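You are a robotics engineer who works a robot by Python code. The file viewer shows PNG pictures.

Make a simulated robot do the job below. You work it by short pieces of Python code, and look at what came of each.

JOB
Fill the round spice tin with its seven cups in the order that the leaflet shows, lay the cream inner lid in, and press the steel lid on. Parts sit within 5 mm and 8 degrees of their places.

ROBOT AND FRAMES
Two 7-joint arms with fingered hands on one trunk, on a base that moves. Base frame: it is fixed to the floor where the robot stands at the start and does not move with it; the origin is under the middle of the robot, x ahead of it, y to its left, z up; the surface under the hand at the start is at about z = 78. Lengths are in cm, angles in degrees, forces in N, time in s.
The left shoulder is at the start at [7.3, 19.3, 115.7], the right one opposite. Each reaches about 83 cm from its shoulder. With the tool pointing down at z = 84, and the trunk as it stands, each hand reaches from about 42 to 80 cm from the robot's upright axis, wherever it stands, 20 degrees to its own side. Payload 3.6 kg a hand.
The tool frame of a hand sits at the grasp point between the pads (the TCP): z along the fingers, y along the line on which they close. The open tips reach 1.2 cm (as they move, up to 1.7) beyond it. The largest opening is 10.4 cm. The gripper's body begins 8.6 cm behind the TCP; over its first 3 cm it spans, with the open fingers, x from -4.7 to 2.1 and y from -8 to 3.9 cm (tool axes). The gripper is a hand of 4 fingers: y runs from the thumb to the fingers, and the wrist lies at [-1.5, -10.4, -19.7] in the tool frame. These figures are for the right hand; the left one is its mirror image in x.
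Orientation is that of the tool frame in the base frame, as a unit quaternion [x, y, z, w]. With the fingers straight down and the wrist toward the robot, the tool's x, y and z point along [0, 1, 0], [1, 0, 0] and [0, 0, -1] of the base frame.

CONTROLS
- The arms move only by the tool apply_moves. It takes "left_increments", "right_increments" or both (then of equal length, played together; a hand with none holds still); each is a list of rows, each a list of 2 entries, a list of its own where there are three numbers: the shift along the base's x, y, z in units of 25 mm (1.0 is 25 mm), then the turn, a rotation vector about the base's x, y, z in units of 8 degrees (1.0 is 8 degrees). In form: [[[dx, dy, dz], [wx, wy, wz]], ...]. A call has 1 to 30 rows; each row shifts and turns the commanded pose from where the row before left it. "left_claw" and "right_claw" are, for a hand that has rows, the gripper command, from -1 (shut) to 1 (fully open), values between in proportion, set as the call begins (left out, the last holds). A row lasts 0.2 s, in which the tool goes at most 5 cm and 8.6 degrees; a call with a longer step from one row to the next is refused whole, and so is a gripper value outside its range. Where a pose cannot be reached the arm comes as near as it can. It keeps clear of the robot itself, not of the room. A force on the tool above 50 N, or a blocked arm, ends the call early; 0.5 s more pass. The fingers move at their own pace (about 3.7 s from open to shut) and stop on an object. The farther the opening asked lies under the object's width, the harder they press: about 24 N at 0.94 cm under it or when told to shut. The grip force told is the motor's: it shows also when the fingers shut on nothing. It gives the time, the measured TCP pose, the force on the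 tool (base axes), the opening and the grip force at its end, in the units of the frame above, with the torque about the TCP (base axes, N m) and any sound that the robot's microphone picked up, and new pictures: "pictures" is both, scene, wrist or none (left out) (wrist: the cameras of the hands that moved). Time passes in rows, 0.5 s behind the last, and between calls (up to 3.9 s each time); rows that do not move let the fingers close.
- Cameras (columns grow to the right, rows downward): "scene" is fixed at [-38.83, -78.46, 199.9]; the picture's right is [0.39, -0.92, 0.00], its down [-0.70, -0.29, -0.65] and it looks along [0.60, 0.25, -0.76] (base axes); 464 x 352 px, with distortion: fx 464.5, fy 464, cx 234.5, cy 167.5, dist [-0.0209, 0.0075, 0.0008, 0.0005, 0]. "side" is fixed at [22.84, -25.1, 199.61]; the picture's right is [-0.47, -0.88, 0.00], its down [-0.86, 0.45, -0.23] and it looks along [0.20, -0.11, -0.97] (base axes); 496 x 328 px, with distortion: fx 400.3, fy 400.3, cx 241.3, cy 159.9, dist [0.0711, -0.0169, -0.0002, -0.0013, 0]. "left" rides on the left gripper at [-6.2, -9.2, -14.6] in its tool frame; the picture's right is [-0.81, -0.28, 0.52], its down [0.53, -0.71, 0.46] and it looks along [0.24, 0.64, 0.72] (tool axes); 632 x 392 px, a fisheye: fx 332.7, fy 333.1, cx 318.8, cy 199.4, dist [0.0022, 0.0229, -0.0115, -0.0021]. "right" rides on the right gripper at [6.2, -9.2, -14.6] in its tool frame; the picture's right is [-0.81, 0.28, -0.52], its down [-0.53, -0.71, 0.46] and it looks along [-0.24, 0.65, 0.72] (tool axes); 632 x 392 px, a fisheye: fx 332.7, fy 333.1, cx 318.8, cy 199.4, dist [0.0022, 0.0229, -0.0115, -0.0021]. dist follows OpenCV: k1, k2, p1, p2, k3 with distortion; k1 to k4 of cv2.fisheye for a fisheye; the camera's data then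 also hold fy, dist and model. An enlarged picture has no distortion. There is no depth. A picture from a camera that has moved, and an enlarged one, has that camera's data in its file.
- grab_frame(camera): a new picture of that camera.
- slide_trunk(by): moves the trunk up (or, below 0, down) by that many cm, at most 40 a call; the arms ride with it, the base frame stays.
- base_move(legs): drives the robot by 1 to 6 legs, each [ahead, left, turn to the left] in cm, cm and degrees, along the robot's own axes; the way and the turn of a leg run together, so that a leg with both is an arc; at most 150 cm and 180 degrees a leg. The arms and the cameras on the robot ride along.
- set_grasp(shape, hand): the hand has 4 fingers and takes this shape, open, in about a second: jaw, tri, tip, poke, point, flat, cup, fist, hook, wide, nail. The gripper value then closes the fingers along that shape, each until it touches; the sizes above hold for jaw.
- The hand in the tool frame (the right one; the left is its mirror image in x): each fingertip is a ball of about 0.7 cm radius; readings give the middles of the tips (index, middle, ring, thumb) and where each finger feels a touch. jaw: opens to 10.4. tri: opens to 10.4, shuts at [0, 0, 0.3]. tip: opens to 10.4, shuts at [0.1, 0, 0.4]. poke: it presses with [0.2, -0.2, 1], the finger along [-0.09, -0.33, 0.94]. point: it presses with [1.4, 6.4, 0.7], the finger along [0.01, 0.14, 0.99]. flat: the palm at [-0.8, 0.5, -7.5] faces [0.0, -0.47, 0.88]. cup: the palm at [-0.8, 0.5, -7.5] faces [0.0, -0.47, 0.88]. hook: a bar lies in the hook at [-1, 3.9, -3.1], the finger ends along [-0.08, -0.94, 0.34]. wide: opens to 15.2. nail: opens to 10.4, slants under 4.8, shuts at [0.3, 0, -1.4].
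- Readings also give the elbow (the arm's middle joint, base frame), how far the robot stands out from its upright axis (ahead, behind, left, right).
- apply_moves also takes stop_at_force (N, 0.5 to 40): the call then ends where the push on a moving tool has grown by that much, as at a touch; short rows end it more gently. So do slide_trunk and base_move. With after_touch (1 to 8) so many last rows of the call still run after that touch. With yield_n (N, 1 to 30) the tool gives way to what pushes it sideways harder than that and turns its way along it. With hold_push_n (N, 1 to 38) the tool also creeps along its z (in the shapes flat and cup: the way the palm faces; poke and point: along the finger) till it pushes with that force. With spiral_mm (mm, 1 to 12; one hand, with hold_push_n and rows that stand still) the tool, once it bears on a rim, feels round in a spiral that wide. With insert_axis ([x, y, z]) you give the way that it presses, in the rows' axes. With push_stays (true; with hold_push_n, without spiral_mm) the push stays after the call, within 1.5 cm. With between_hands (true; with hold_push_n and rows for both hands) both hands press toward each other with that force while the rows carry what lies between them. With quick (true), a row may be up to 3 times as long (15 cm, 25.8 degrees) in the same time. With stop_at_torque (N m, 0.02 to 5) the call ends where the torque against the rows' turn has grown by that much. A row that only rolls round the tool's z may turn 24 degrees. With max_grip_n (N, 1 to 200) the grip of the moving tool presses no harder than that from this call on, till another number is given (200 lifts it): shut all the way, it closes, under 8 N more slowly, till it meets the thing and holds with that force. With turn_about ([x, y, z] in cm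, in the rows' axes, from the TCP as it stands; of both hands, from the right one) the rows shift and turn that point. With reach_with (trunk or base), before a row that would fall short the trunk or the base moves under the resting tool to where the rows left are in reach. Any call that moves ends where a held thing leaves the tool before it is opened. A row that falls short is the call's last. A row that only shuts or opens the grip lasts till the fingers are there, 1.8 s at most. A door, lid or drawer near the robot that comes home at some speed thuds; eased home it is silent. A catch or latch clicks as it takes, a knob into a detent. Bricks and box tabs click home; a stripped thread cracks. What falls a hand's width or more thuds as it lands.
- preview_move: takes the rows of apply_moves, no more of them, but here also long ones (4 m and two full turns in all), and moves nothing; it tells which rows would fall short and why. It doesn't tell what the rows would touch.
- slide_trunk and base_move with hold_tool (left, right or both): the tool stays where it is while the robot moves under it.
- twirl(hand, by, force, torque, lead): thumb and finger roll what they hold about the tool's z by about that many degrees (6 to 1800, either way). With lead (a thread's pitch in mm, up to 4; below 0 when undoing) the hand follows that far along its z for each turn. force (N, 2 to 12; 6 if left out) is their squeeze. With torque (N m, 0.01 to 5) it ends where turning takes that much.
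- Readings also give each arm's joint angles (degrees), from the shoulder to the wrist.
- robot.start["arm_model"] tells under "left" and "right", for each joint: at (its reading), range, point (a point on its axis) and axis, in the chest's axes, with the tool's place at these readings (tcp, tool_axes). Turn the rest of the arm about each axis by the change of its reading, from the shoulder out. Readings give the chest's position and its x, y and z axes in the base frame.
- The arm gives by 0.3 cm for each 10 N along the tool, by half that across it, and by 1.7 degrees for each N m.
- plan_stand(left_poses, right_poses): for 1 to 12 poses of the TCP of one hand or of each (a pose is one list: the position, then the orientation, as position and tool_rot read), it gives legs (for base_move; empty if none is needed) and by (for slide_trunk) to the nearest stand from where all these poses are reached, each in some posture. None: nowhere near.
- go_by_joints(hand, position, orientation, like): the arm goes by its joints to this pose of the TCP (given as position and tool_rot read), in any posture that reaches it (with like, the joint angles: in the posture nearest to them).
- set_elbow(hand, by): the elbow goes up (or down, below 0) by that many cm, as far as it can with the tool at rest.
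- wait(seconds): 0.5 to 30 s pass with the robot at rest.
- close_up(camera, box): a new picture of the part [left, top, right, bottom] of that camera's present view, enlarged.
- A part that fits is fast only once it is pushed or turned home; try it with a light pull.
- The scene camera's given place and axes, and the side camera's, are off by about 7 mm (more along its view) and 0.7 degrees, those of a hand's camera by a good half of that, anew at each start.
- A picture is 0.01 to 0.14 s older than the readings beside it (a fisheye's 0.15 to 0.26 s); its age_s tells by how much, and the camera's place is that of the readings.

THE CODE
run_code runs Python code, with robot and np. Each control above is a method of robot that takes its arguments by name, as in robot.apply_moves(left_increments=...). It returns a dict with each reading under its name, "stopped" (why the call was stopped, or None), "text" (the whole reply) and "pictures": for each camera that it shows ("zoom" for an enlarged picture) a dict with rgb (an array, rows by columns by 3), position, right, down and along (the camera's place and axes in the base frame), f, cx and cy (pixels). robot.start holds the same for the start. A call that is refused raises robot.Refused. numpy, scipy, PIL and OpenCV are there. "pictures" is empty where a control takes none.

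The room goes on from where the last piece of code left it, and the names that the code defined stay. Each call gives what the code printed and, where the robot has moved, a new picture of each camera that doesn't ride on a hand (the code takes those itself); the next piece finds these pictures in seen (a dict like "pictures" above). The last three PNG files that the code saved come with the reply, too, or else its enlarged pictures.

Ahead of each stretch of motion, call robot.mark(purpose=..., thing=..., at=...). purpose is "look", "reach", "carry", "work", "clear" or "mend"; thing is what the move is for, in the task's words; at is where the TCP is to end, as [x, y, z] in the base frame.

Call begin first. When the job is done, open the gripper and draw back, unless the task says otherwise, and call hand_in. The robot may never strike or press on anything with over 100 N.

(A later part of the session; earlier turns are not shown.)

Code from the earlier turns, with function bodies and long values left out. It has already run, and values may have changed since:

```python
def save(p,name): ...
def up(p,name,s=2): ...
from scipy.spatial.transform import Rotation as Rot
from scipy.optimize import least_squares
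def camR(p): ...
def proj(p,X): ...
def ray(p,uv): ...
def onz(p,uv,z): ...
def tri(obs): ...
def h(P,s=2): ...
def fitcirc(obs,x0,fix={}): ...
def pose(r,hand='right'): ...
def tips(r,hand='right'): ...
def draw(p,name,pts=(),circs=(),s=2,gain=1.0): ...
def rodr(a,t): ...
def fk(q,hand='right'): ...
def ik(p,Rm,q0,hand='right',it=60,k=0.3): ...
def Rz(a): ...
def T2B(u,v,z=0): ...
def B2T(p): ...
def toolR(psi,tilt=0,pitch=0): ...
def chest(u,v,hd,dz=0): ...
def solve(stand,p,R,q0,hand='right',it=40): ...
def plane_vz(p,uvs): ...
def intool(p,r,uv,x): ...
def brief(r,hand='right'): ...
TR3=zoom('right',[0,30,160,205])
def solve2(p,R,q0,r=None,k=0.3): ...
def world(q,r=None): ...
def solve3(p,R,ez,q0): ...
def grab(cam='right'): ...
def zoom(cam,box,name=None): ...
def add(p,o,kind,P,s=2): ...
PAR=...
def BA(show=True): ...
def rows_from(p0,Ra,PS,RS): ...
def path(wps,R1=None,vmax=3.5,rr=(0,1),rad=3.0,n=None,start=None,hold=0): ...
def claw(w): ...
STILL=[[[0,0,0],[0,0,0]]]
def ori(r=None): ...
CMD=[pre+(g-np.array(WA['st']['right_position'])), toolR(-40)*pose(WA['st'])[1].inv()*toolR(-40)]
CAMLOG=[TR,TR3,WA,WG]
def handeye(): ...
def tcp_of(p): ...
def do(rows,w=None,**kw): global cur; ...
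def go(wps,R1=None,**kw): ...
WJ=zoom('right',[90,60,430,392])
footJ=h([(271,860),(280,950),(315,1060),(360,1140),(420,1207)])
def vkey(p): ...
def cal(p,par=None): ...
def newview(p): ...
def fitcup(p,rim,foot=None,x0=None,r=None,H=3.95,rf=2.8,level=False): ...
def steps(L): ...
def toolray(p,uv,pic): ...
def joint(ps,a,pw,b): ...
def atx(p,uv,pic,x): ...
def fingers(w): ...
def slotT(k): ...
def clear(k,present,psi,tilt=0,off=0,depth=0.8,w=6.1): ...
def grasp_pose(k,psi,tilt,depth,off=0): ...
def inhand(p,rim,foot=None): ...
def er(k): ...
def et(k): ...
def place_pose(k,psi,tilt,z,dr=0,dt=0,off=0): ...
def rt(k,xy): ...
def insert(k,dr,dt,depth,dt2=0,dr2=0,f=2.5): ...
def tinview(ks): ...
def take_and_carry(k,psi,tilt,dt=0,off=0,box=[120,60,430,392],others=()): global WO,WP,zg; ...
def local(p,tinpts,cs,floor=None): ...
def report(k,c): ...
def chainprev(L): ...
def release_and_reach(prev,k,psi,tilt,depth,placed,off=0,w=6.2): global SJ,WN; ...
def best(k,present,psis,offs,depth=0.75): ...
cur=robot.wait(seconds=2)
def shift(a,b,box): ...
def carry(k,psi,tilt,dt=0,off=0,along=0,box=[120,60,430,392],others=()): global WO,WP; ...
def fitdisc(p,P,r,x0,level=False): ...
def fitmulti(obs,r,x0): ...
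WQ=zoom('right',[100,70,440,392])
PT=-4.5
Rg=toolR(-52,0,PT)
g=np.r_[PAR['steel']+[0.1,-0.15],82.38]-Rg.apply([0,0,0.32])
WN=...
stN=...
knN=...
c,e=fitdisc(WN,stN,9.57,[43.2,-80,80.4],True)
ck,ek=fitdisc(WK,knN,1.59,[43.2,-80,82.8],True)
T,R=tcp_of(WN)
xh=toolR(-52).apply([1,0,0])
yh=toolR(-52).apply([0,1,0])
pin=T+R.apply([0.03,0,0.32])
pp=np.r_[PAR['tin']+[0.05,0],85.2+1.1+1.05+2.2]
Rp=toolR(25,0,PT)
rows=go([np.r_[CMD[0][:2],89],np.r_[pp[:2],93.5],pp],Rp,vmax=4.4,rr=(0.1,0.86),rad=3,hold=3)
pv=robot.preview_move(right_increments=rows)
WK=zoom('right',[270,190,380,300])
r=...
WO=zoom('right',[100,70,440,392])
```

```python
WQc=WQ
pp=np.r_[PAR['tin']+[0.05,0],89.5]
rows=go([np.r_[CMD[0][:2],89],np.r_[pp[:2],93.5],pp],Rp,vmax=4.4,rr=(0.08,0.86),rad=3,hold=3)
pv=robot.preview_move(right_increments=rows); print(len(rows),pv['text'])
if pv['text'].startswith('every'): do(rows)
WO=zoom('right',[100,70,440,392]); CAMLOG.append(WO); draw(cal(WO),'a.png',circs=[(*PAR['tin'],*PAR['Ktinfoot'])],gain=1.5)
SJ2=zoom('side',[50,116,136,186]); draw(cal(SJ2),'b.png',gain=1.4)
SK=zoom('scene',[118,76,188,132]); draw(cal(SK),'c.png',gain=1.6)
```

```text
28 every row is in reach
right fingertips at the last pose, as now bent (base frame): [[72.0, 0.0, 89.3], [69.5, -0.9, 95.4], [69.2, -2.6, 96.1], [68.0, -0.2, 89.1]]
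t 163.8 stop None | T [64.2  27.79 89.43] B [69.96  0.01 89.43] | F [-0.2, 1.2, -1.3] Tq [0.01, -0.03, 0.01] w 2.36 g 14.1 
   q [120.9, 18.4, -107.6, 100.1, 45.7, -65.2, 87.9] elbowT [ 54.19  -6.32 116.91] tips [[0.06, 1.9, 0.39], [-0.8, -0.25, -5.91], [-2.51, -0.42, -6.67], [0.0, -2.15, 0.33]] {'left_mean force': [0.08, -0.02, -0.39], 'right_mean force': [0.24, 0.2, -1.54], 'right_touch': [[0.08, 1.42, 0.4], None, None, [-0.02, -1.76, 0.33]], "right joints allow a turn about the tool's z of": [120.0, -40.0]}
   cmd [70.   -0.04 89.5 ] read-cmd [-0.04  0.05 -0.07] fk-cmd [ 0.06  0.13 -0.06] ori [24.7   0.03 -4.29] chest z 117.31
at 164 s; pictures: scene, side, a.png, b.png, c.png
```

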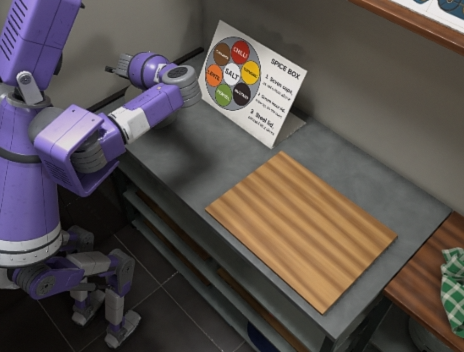

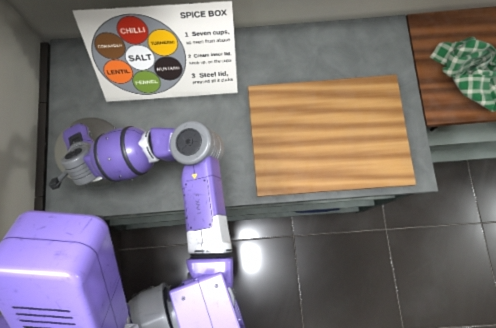

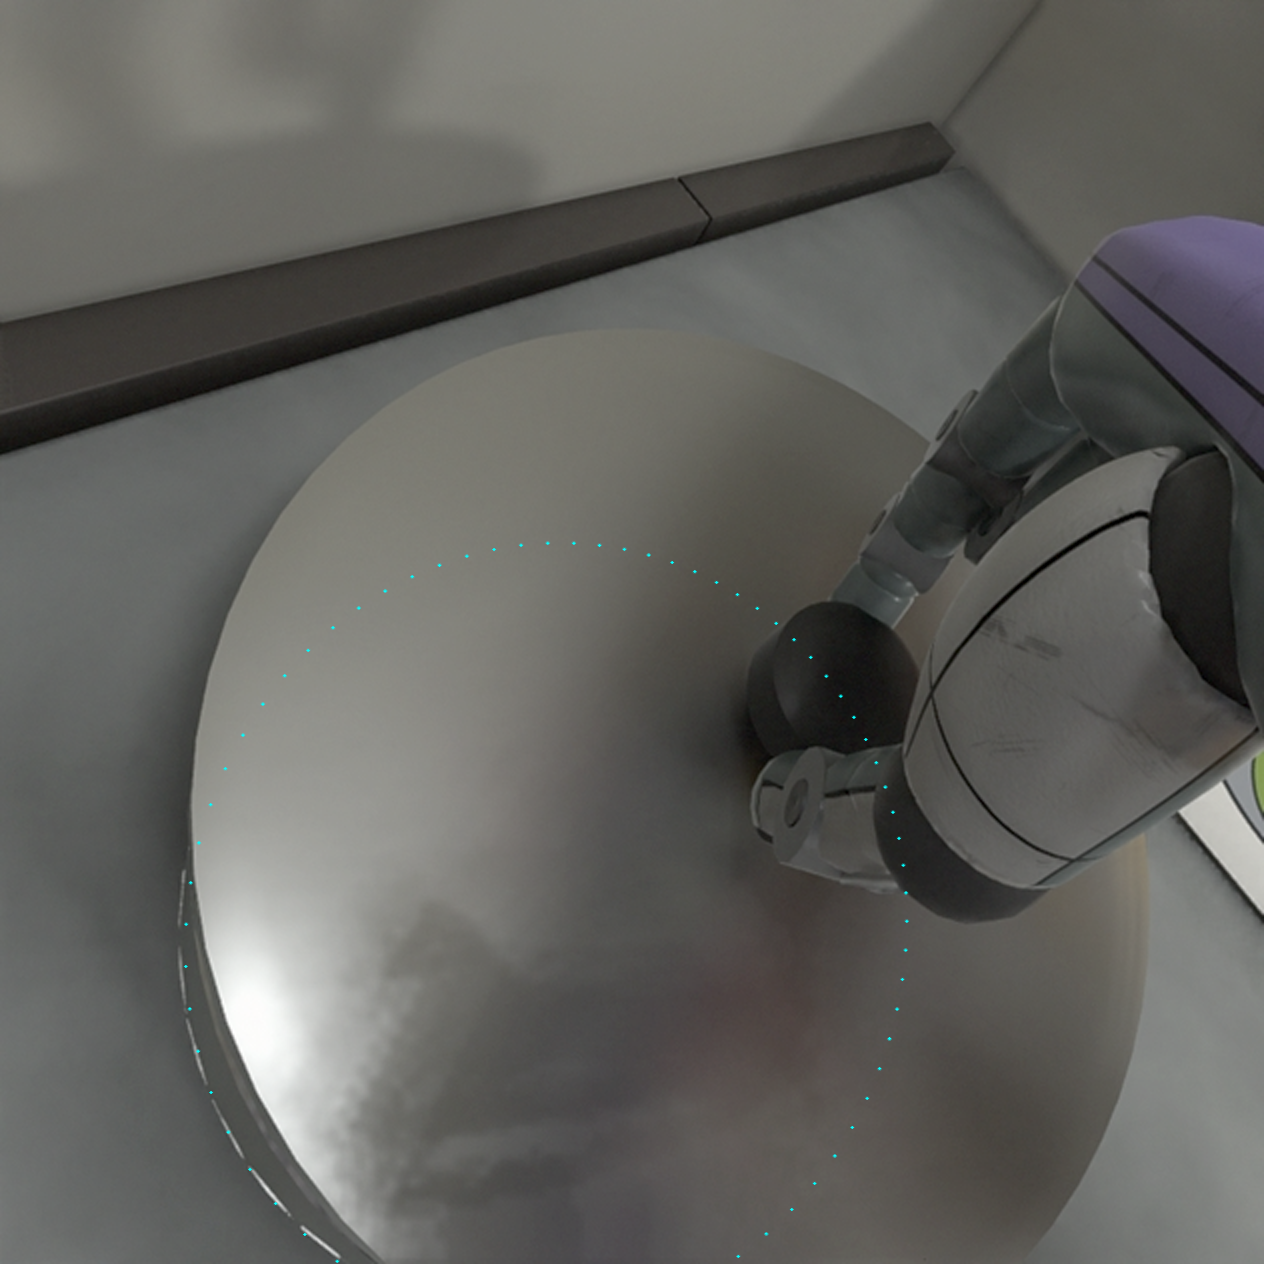

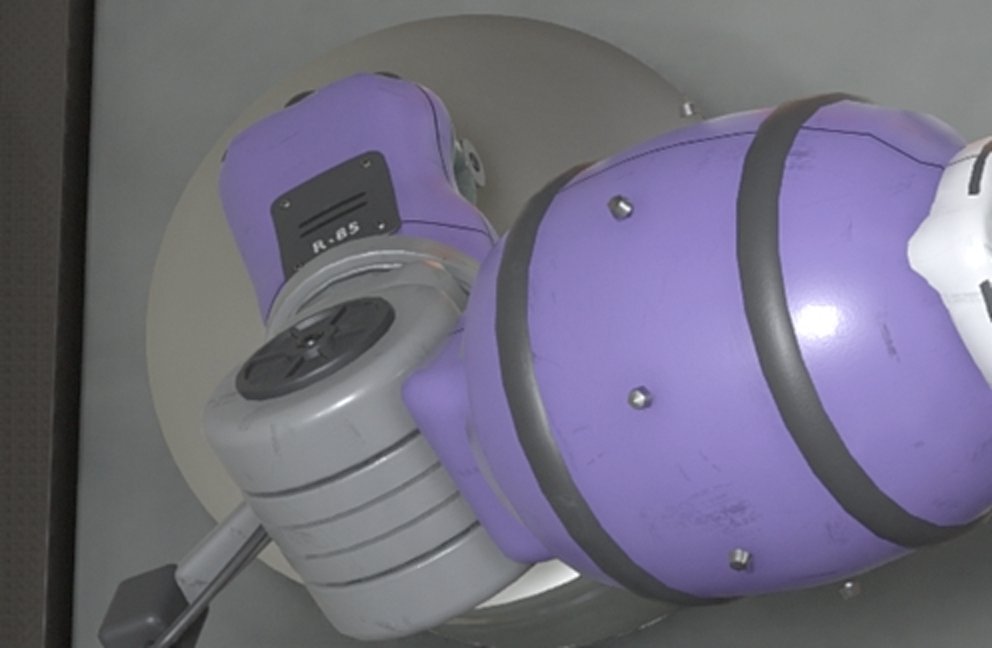

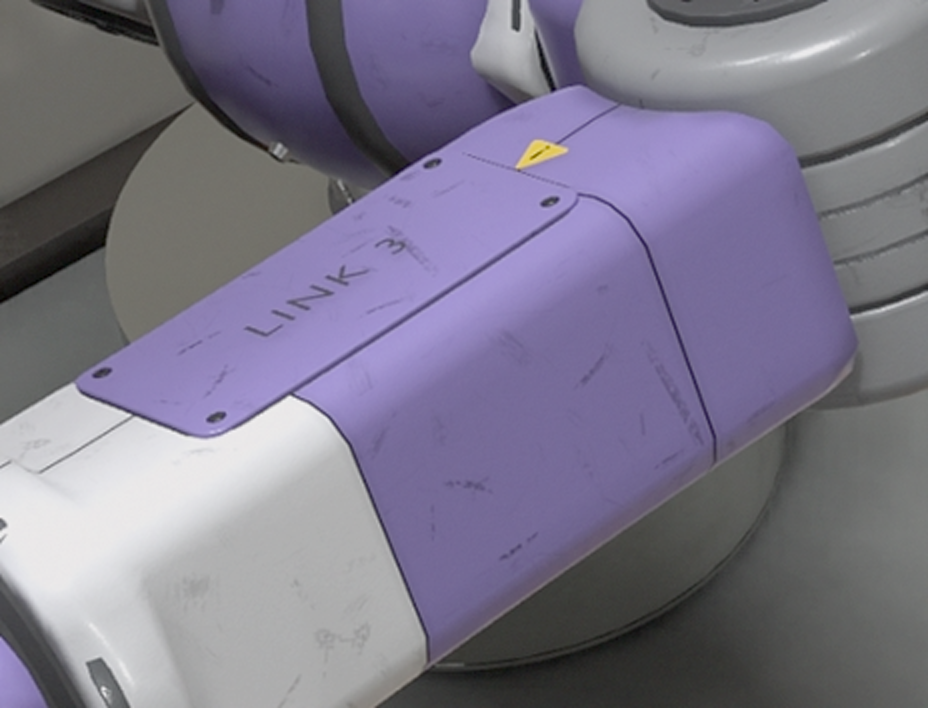

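```python
local(WQc,h([(680,241),(575,254),(470,298),(375,384),(320,465),(282,568),(266,688),(273,820),(312,962),(383,1096),(482,1210),(540,1256),(810,263),(900,302),(982,356),(1240,810),(1244,900),(1233,1010),(1205,1110),(1160,1190),(1110,1248)]),{})
ftQ=h([(222,745),(213,820),(214,890),(229,985),(265,1070),(320,1152),(390,1215),(450,1254)])
qf_,e=fitcirc([(cal(WQc),ftQ),(cal(WJ),footJ)],[*PAR['tin'],78.3,9.3],{'x':PAR['tin'][0],'y':PAR['tin'][1],'z':78.35}); print('foot line',qf_,e)
seam,e=tri([(cal(WQc),h([(793,93)])),(cal(WJ),h([(802,61)])),(cal(TR3),h([(998,304)]))]); print('seam',seam,e)
ftO=h([(182,895),(182,985),(196,1050),(227,1130),(268,1192),(320,1243)])
def res(v):
    P=dict(PAR);P[vkey(WO)]=v;q=cal(WO,P);X=onz(q,ftO,qf_[2]);d=ray(q,h([(711,218)]))[0];e=seam-q['position']
    return np.r_[v/np.array([.12,.12,.12,.13,.13,.13]),(np.hypot(*(X[:,:2]-PAR['tin']).T)-qf_[3])/0.04,(e-d*(e@d))/0.1]
s=least_squares(res,np.zeros(6)); print(s.x,s.fun)
stO=h([(620,328),(520,341),(420,384),(325,460),(252,565),(208,685),(192,810),(206,945),(245,1070),(310,1180),(370,1246),(730,339),(830,375),(910,428),(1148,900),(1137,1020),(1097,1145),(1040,1238)])
fitdisc(WO,stO,9.57,[70,0,87.3]); PAR[vkey(WO)]=s.x; c,e=fitdisc(WO,stO,9.57,[70,0,87.3]); fitdisc(WO,stO,9.57,[70,0,87.3],True)
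stS=h([(480,14),(400,24),(320,55),(255,100),(190,185),(158,260),(146,340),(155,420),(185,485),(275,568),(560,25),(630,55),(670,85),(490,605),(530,596),(572,580)])
stK=h([(180,112),(145,152),(115,205),(105,260),(112,315)])
fitmulti([(SJ2,stS),(SK,stK)],9.6,[70,0,87.3]);fitmulti([(SJ2,stS),(SK,stK),(WO,stO)],9.58,[70,0,87.3])
print(fitcirc([(cal(SJ2),stS),(cal(SK),stK)],[70,0,87.3,9.6]),PAR['tin'])
```

```text
view [ 0.03 -0.02 -0.03  0.03  0.02  0.01] rms 0.33
foot line [69.95 -0.04 78.35  9.21] 0.027
seam [94.16  7.64 78.74] [0.07, 0.09, 0.1]
[ 0.06  0.11 -0.05  0.07 -0.04  0.  ] [ 0.47  0.94 -0.39  0.56 -0.31  0.02  0.3   0.29 -0.34 -0.1  -0.06 -0.26  0.09 -0.35  0.1 ]
centre [70.1   0.08 87.33] lean [-1.52 -0.39] rms 0.023 in tool [ 0.03 -0.23  2.08]
centre [69.99 -0.04 87.33] lean [-1.48 -0.34] rms 0.023 in tool [-0.09 -0.34  2.06]
centre [70.08  0.03 87.38] lean [-0.01 -0.  ] rms 0.062 in tool [-0.02 -0.25  2.02]
multi [70.04 -0.03 87.38] [-0.73  0.38] 0.042
multi [70.04 -0.03 87.32] [-1.17 -0.15] 0.038
(array([70.11, -0.01, 87.24,  9.64]), 0.05) [69.95 -0.04]
at 164 s; pictures: none, as the robot has not moved
```

```python
rows=[[[-0.045/2.5,-0.055/2.5,-0.3/2.5],[0.3/8,1.0/8,0]]]+steps([(0,0,-0.35),(0,0,-0.25)]+[(0,0,-0.15)]*11)
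c0=CMD[0].copy(); R1=Rot.from_rotvec(np.radians([0.3,1.0,0]))*CMD[1]
r=do(rows,stop_at_force=4); CMD[1]=R1; print('down',89.45-pose(r)[0][2]); print(r['text'][r['text'].find('right_position'):])
WQ=zoom('right',[100,70,440,392]); CAMLOG.append(WQ); draw(cal(WQ),'a.png',circs=[qf_,(*PAR['tin'],85.35,9.57)],gain=1.5)
SJ2=zoom('side',[50,116,136,186]); draw(cal(SJ2),'b.png',circs=[(*PAR['tin'],85.35,9.6)],gain=1.4)
```

```text
t 166.7 stop stopped in row 12 (right hand): the force on the tool changed by as much as was asked; the commanded pose now lies on the row's line, as far along as the tool got | T [64.35 27.85 87.55] B [70.12 -0.   87.55] | F [1.0, 0.9, -1.4] Tq [0.03, 0.02, 0.0] w 2.41 g 15.8 
   q [118.6, 18.2, -107.9, 98.8, 44.3, -64.2, 87.9] elbowT [ 54.26  -6.2  115.92] tips [[0.06, 1.9, 0.39], [-0.8, -0.25, -5.91], [-2.51, -0.42, -6.67], [0.0, -2.15, 0.33]] {'right_touch': [[0.13, 1.56, 0.37], None, None, [-0.02, -1.72, 0.25]], "right joints allow a turn about the tool's z of": [110.0, -40.0], 'stopped in row 12 (right hand)': "the force on the tool changed by as much as was asked; the commanded pose now lies on the row's line, as far along as the tool got"}
   cmd [69.96 -0.1  86.95] read-cmd [0.16 0.1  0.6 ] fk-cmd [0.03 0.17 0.68] ori [24.61  0.29 -3.57] chest z 117.31
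down 1.9000000000000057
right_position: [70.12, -0.0, 87.55]
right_tool_rot: [0.699, 0.714, 0.024, 0.02]
right_contact_force: [1.0, 0.9, -1.4]
right_wrist_torque: [0.03, 0.02, 0.0]
right_gripper_width: 2.41
right_gripper_force: 15.8
right_shape: tip
right_fingertips: [[0.06, 1.9, 0.39], [-0.8, -0.25, -5.91], [-2.51, -0.42, -6.67], [0.0, -2.15, 0.33]]
right_touch: [[0.13, 1.56, 0.37], -, -, [-0.02, -1.72, 0.25]]
right_joint angles: [118.6, 18.2, -107.9, 98.8, 44.3, -64.2, 87.9]
right_elbow: [47.34, -27.24, 115.92]
right joints allow a turn about the tool's z of: [110.0, -40.0]
trunk travel left (down, up): [-39.7, 13.9]
robot x, y, heading: [14.11, 4.45, -8.5]
stands out: [60.2, 26.0, 28.2, 32.8]
chest position: [19.35, 3.77, 117.31]
chest axes: [[0.8695, -0.1299, -0.4765], [0.1477, 0.989, -0.0001], [0.4713, -0.0703, 0.8792]]
stopped in row 12 (right hand): the force on the tool changed by as much as was asked; the commanded pose now lies on the row's line, as far along as the tool got
at 167 s; pictures: scene, side, a.png, b.png
```

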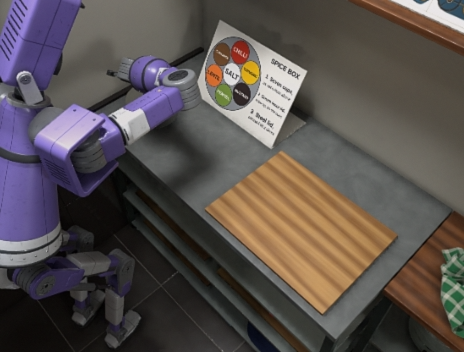

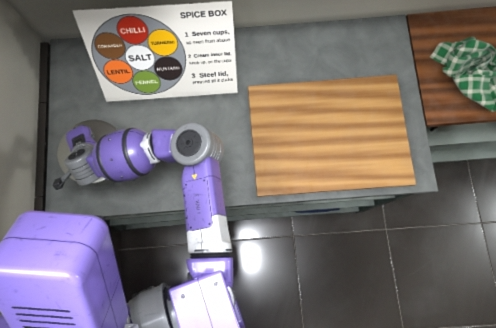

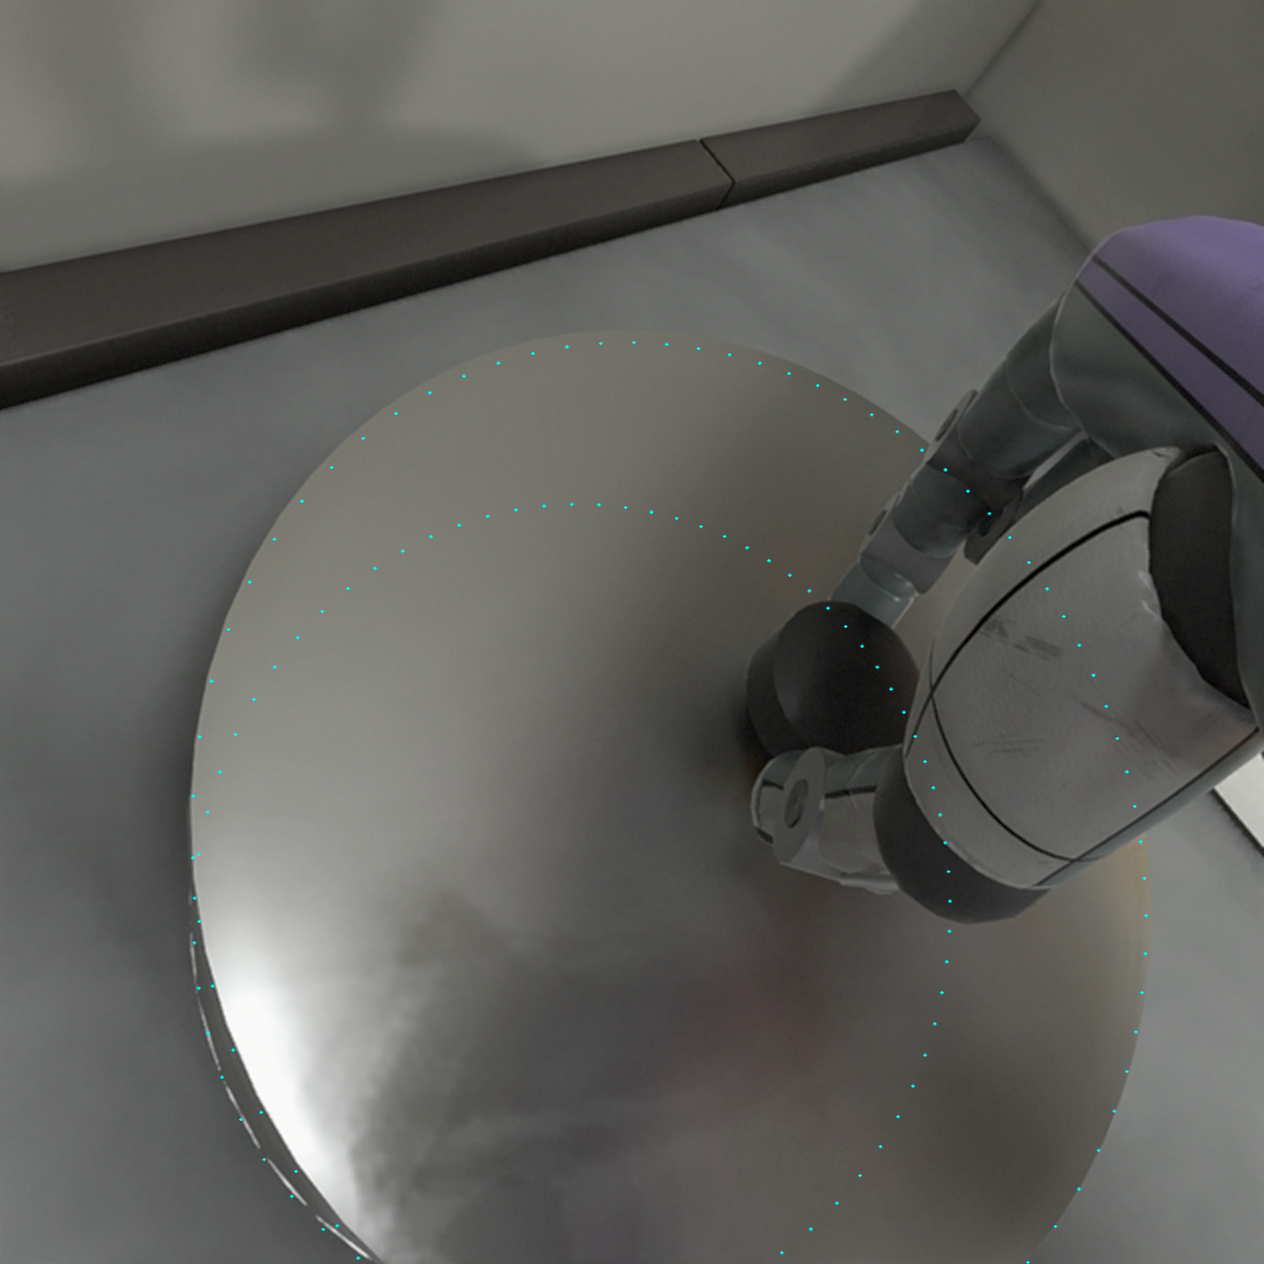

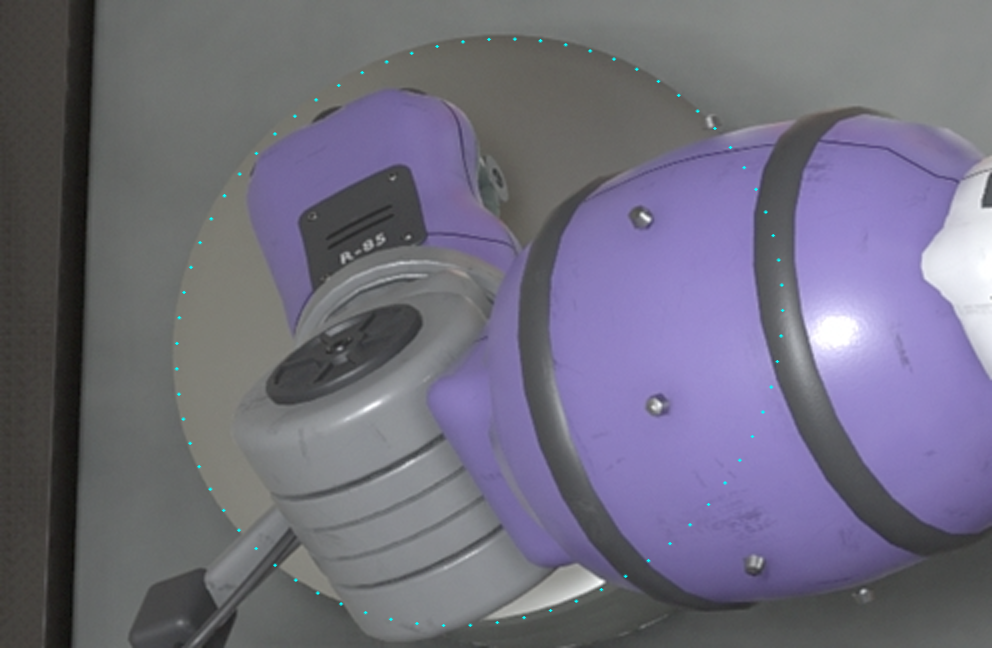

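```python
robot.mark(purpose='work',thing='steel lid',at=[70.0,-0.05,87.3])
try: r=do(STILL*8,hold_push_n=20,insert_axis=[0,0,-1])
except robot.Refused as ex_:
    print('refused',ex_); r=do(STILL*8,hold_push_n=20)
print(r['text'][r['text'].find('right_position'):])
WK=zoom('right',[270,190,380,300]); draw(cal(WK),'c.png',gain=1.8)
SJ3=zoom('side',[50,116,136,186]); draw(cal(SJ3),'b.png',circs=[(*PAR['tin'],85.35,9.6)],gain=1.4)
```

```text
t 168.5 stop None | T [64.29 27.81 87.4 ] B [70.05 -0.01 87.4 ] | F [-3.3, 0.2, 18.5] Tq [-0.03, 0.12, -0.05] w 2.44 g 16.1 
   q [117.9, 18.1, -107.8, 98.1, 43.7, -63.9, 87.7] elbowT [ 54.41  -6.06 115.27] tips [[0.06, 1.9, 0.39], [-0.8, -0.25, -5.91], [-2.51, -0.42, -6.67], [0.06, -2.14, 0.35]] {'left_mean force': [-0.01, -0.19, 0.09], 'right_mean force': [-2.42, 0.77, 14.56], 'right_touch': [[-0.01, 1.54, 0.41], None, None, [-0.12, -1.73, 0.34]], "right joints allow a turn about the tool's z of": [110.0, -40.0], 'heard': 'snap'}
   cmd [70.12  0.   87.55] read-cmd [-0.07 -0.01 -0.15] fk-cmd [-0.01 -0.03 -0.19] ori [24.84  0.44 -3.89] chest z 117.36
right_position: [70.05, -0.01, 87.4]
right_tool_rot: [0.698, 0.716, 0.027, 0.021]
right_contact_force: [-3.3, 0.2, 18.5]
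right_mean force: [-2.42, 0.77, 14.56]
right_wrist_torque: [-0.03, 0.12, -0.05]
right_gripper_width: 2.44
right_gripper_force: 16.1
right_shape: tip
right_fingertips: [[0.06, 1.9, 0.39], [-0.8, -0.25, -5.91], [-2.51, -0.42, -6.67], [0.06, -2.14, 0.35]]
right_touch: [[-0.01, 1.54, 0.41], -, -, [-0.12, -1.73, 0.34]]
right_joint angles: [117.9, 18.1, -107.8, 98.1, 43.7, -63.9, 87.7]
right_elbow: [47.53, -27.17, 115.27]
right joints allow a turn about the tool's z of: [110.0, -40.0]
trunk travel left (down, up): [-39.7, 13.9]
robot x, y, heading: [14.11, 4.45, -8.5]
stands out: [60.2, 26.0, 28.2, 32.8]
chest position: [19.21, 3.72, 117.36]
chest axes: [[0.8702, -0.13, -0.4752], [0.1478, 0.989, 0.0001], [0.4699, -0.0703, 0.8799]]
heard: snap
at 169 s; pictures: scene, side, c.png, b.png
```

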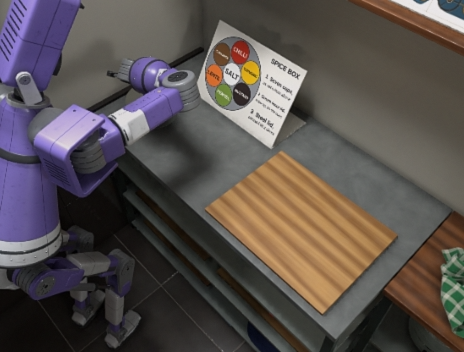

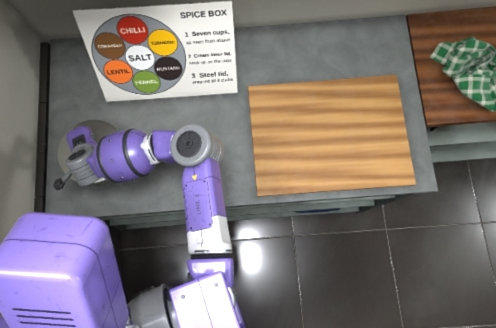

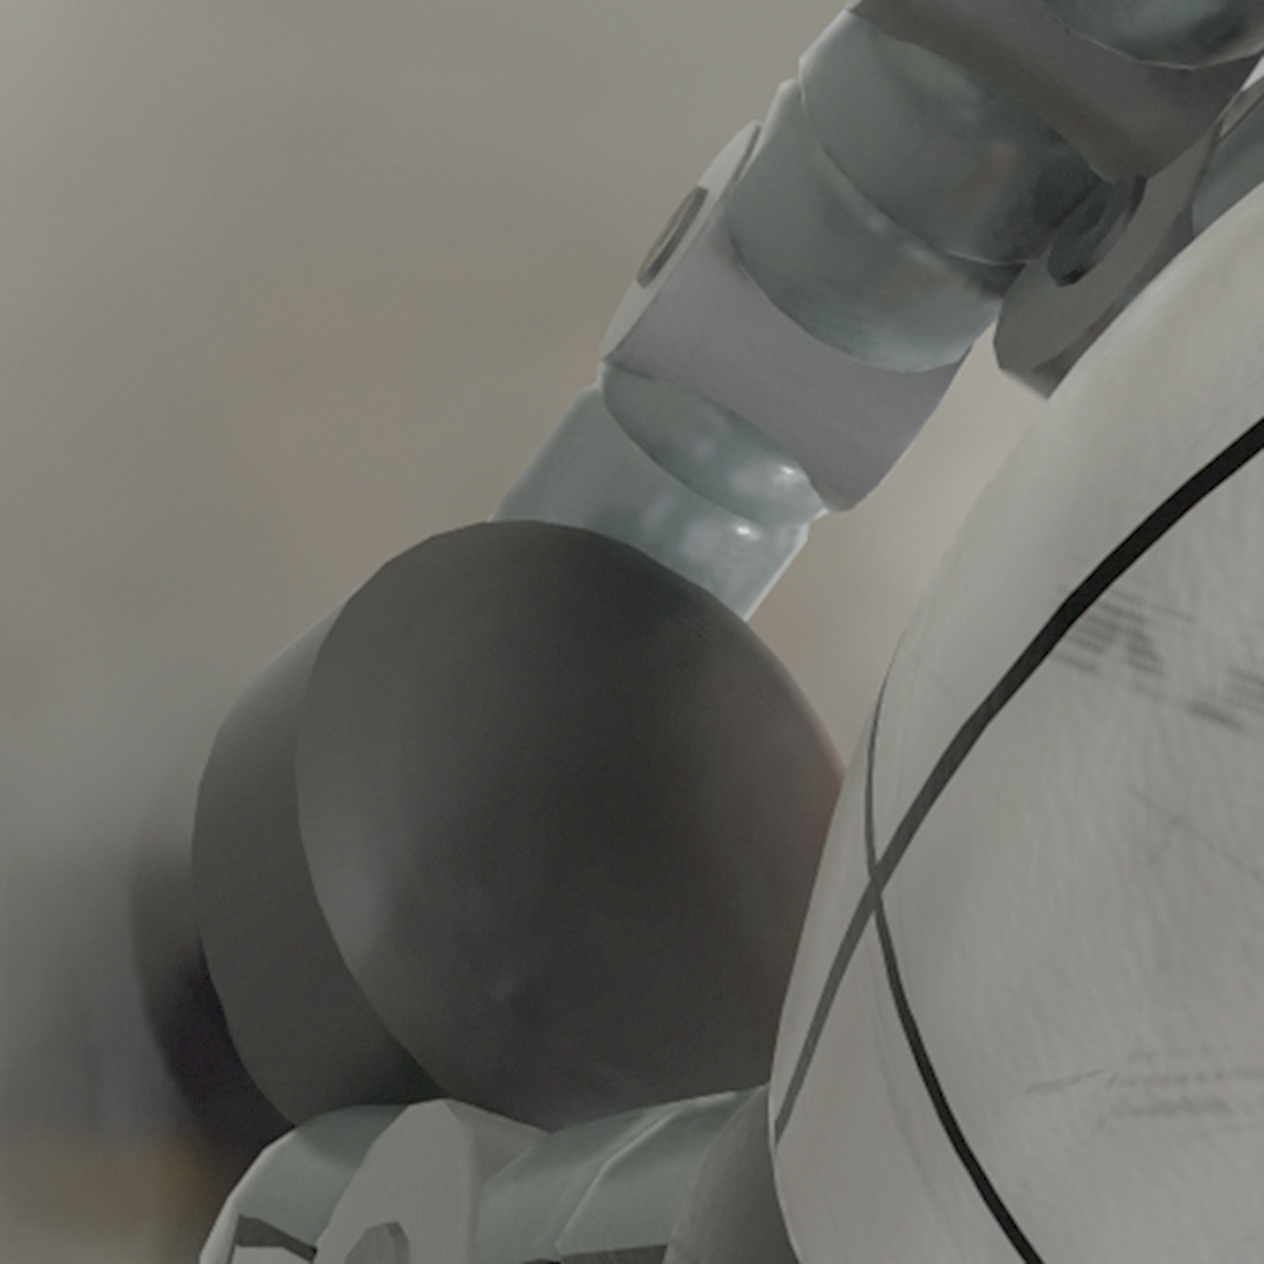

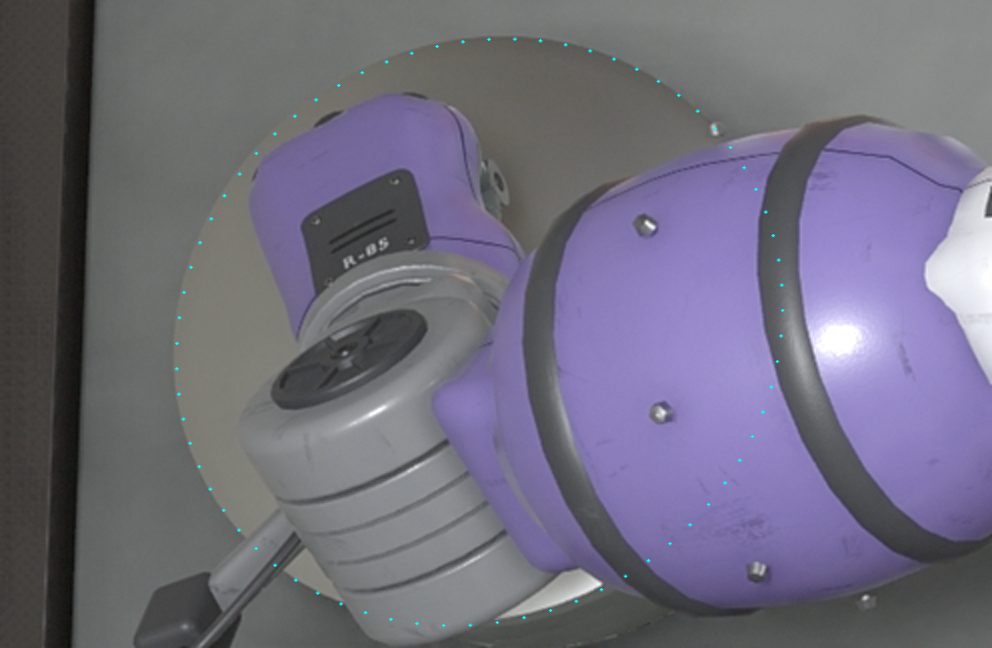

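```python
robot.mark(purpose='work',thing='steel lid',at=[70.05,0.0,87.6])
r=do(steps([(0,0,0.08)])+STILL*2)
f=r['right_mean force'][2]
for i in range(3):
    if f<-3.5: break
    dz=float(np.clip((f+4.8)*0.033,0.06,0.6))
    r=do(steps([(0,0,dz/2)]*2)+STILL*3); f=r['right_mean force'][2]; print('dz',dz,'f',f)
SJ4=zoom('side',[50,116,136,186]); draw(cal(SJ4),'b.png',circs=[(*PAR['tin'],85.35,9.6)],gain=1.4)
```

```text
t 169.2 stop None | T [64.31 27.81 87.4 ] B [70.06 -0.02 87.4 ] | F [-2.3, 1.3, 15.6] Tq [-0.03, 0.09, 0.01] w 2.43 g 15.4 
   q [117.7, 18.2, -107.6, 98.2, 43.6, -64.1, 87.6] elbowT [ 54.41  -6.06 115.27] tips [[0.06, 1.9, 0.39], [-0.8, -0.25, -5.91], [-2.51, -0.42, -6.67], [0.06, -2.14, 0.35]] {'left_mean force': [-0.16, 0.17, 0.09], 'right_mean force': [-1.54, 1.36, 15.85], 'right_touch': [[0.05, 1.53, 0.47], None, None, [-0.08, -1.69, 0.29]], "right joints allow a turn about the tool's z of": [110.0, -40.0]}
   cmd [70.12  0.   87.63] read-cmd [-0.06 -0.02 -0.23] fk-cmd [-0.04 -0.04 -0.32] ori [24.84  0.44 -3.89] chest z 117.36
t 170.3 stop None | T [64.42 27.76 87.53] B [70.15 -0.11 87.53] | F [-0.5, 1.2, 7.8] Tq [0.0, 0.06, -0.02] w 2.45 g 17.0 
   q [117.9, 18.2, -107.4, 98.3, 44.0, -64.2, 87.2] elbowT [ 54.41  -6.45 115.16] tips [[0.06, 1.9, 0.39], [-0.8, -0.25, -5.91], [-2.51, -0.42, -6.67], [-0.04, -2.23, 0.3]] {'left_mean force': [-0.06, 0.05, -0.14], 'right_mean force': [-1.33, 1.48, 7.3], 'right_touch': [[0.0, 1.48, 0.4], None, None, [0.0, -1.68, 0.26]], "right joints allow a turn about the tool's z of": [110.0, -40.0]}
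   cmd [70.12  0.   88.23] read-cmd [ 0.03 -0.11 -0.7 ] fk-cmd [-0.1  -0.03 -0.77] ori [24.93  0.36 -3.49] chest z 117.32
dz 0.6 f 7.3
t 171.4 stop None | T [64.43 27.74 87.58] B [70.15 -0.13 87.58] | F [-0.1, 1.5, 1.3] Tq [0.02, 0.0, -0.02] w 2.41 g 15.8 
   q [117.9, 18.3, -107.3, 98.3, 44.2, -64.3, 87.1] elbowT [ 54.41  -6.45 115.16] tips [[0.06, 1.9, 0.39], [-0.8, -0.25, -5.91], [-2.51, -0.42, -6.67], [-0.04, -2.23, 0.3]] {'left_mean force': [0.06, 0.11, 0.06], 'right_mean force': [0.01, 2.4, 2.52], 'right_touch': [[0.04, 1.5, 0.43], None, None, [0.04, -1.7, 0.27]], "right joints allow a turn about the tool's z of": [110.0, -40.0]}
   cmd [70.12  0.   88.63] read-cmd [ 0.03 -0.13 -1.05] fk-cmd [-0.07 -0.12 -1.17] ori [24.86  0.12 -3.4 ] chest z 117.32
dz 0.3993 f 2.52
t 172.5 stop None | T [64.41 27.72 87.57] B [70.12 -0.14 87.57] | F [0.4, 3.3, -1.6] Tq [0.02, 0.0, 0.0] w 2.4 g 15.6 
   q [118.0, 18.3, -107.3, 98.4, 44.4, -64.4, 86.9] elbowT [ 54.19  -6.26 115.36] tips [[0.06, 1.9, 0.39], [-0.8, -0.25, -5.91], [-2.51, -0.42, -6.67], [-0.04, -2.23, 0.3]] {'left_mean force': [-0.07, 0.24, 0.11], 'right_mean force': [0.38, 3.14, -1.21], 'right_touch': [[0.09, 1.47, 0.41], None, None, [0.06, -1.67, 0.32]], "right joints allow a turn about the tool's z of": [110.0, -40.0]}
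   cmd [70.12  0.   88.87] read-cmd [ 0.   -0.14 -1.3 ] fk-cmd [-0.17 -0.01 -1.41] ori [24.77  0.2  -3.33] chest z 117.29
dz 0.24156000000000002 f -1.21
at 173 s; pictures: scene, side, b.png
```

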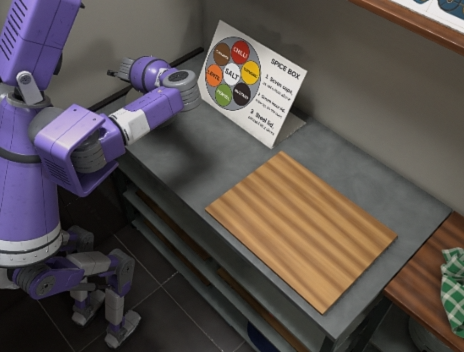

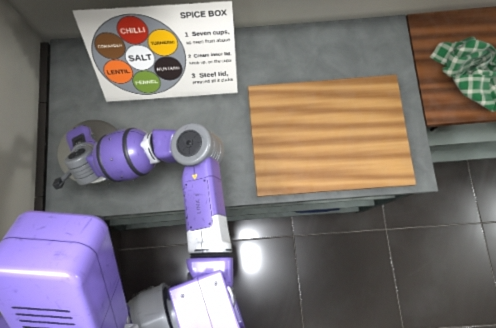

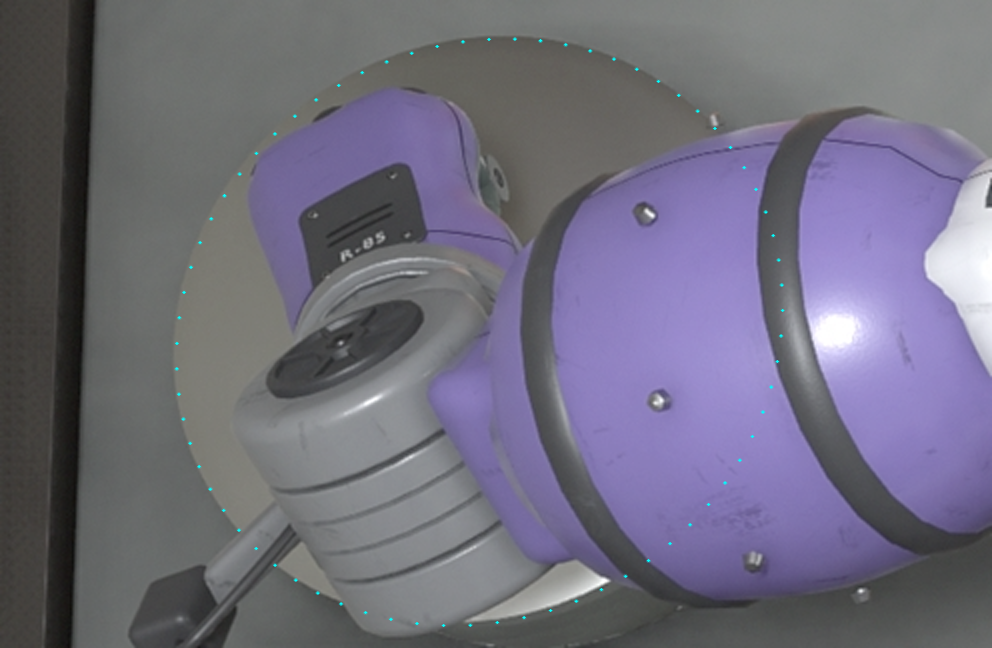

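```python
r=do(steps([(-0.03,0.12,0.1),(-0.02,0.1,0.15)])+STILL*3)
SJ4=zoom('side',[50,116,136,186]); draw(cal(SJ4),'b.png',circs=[(*PAR['tin'],85.35,9.6)],gain=1.4)
```

```text
t 173.6 stop None | T [64.34 27.88 87.66] B [70.12  0.04 87.66] | F [-0.1, 0.0, -9.4] Tq [-0.03, -0.02, -0.03] w 2.34 g 14.8 
   q [118.0, 18.2, -107.1, 98.5, 44.5, -64.8, 87.0] elbowT [ 54.47  -5.88 115.15] tips [[0.06, 1.9, 0.39], [-0.8, -0.25, -5.91], [-2.51, -0.42, -6.67], [-0.04, -2.23, 0.3]] {'left_mean force': [-0.31, -0.11, -0.2], 'right_mean force': [0.34, -0.32, -8.34], 'right_touch': [[-0.01, 1.54, 0.41], None, None, [-0.05, -1.73, 0.28]], "right joints allow a turn about the tool's z of": [110.0, -40.0]}
   cmd [70.07  0.22 89.12] read-cmd [ 0.05 -0.18 -1.46] fk-cmd [-0.15 -0.19 -1.6 ] ori [24.69  0.21 -3.32] chest z 117.28
at 174 s; pictures: scene, side, b.png
```

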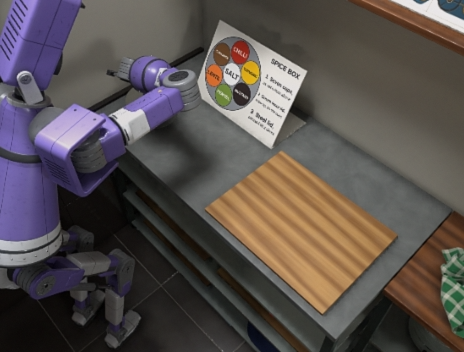

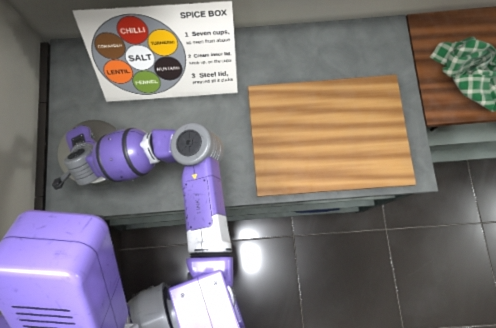

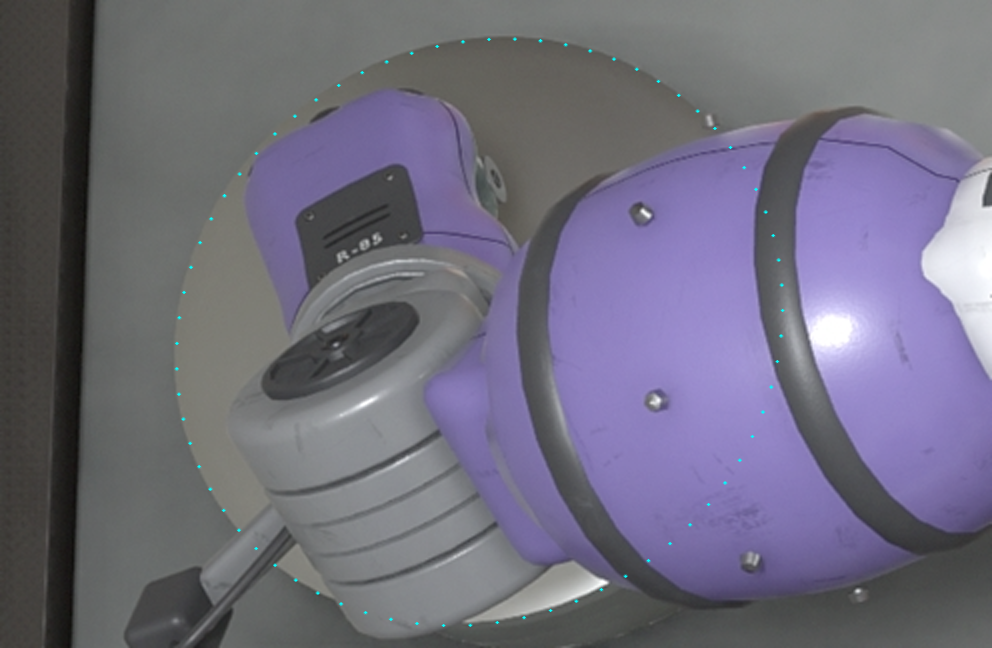

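```python
end=T2B(56,0,97)
robot.mark(purpose='clear',thing='steel lid',at=[float(x) for x in end])
do(steps([(0,0,-0.27)]))
do(STILL,w=5.5)
CMD[0],CMD[1]=pose(cur)
rows=go([CMD[0]+[0,0,8],end],toolR(15),vmax=4.0,rr=(0.2,0.95),rad=3,hold=1)
pv=robot.preview_move(right_increments=rows); print(pv['text'])
if cur['right_gripper_force']<1 and pv['text'].startswith('every'): do(rows,w=10.4)
SJ=zoom('side',[50,116,136,186]); draw(cal(SJ),'a.png',circs=[(*PAR['tin'],85.35,9.6),(*PAR['tin'],87.76,1.59),qf_],gain=1.4)
SK=zoom('scene',[118,76,188,132]); draw(cal(SK),'b.png',circs=[(*PAR['tin'],85.35,9.6),(*PAR['tin'],87.76,1.59),qf_],gain=1.6)
```

```text
t 174.4 stop None | T [64.24 27.91 87.66] B [70.04  0.1  87.66] | F [0.0, -0.1, -2.5] Tq [-0.04, -0.02, -0.03] w 2.34 g 14.6 
   q [118.0, 18.1, -107.0, 98.4, 44.4, -64.8, 87.0] elbowT [ 54.47  -5.88 115.15] tips [[0.06, 1.9, 0.39], [-0.8, -0.25, -5.91], [-2.51, -0.42, -6.67], [-0.1, -2.14, 0.3]] {'right_touch': [[0.04, 1.5, 0.38], None, None, [-0.14, -1.68, 0.31]], "right joints allow a turn about the tool's z of": [110.0, -40.0], 'heard': 'pop'}
   cmd [70.07  0.22 88.85] read-cmd [-0.03 -0.12 -1.19] fk-cmd [-0.11 -0.09 -1.2 ] ori [24.77  0.12 -3.41] chest z 117.29
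t 176.0 stop None | T [64.21 27.92 87.63] B [70.02  0.12 87.63] | F [-0.7, 0.0, 0.1] Tq [-0.01, 0.05, 0.01] w 5.54 g 0.0 
   q [117.9, 18.0, -107.0, 98.3, 44.3, -64.8, 87.0] elbowT [ 54.28  -5.91 115.35] tips [[0.01, 3.39, 0.44], [-0.81, -0.37, -4.77], [-2.51, -0.7, -5.52], [-0.04, -3.58, 0.33]] {'left_mean force': [0.1, 0.03, 0.12], 'right_mean force': [-0.25, -0.22, 0.01], "right joints allow a turn about the tool's z of": [110.0, -40.0]}
   cmd [70.07  0.22 88.85] read-cmd [-0.05 -0.1  -1.22] fk-cmd [-0.1  -0.04 -1.27] ori [24.77  0.12 -3.41] chest z 117.29
right hand would fall short: row 11 (row 11: joint 4 at its end (1 is at the shoulder); short by 1.2 cm and 0.0 degrees; the last pose is in reach with the trunk moved by 5.0 cm; with reach_with the robot looks for a place from which the rows are in reach)
right fingertips at the last pose, as now bent (base frame): [[54.8, -22.8, 96.6], [50.9, -23.0, 101.8], [50.3, -24.7, 102.6], [47.8, -21.8, 96.7]]
at 176 s; pictures: scene, side, a.png, b.png
```

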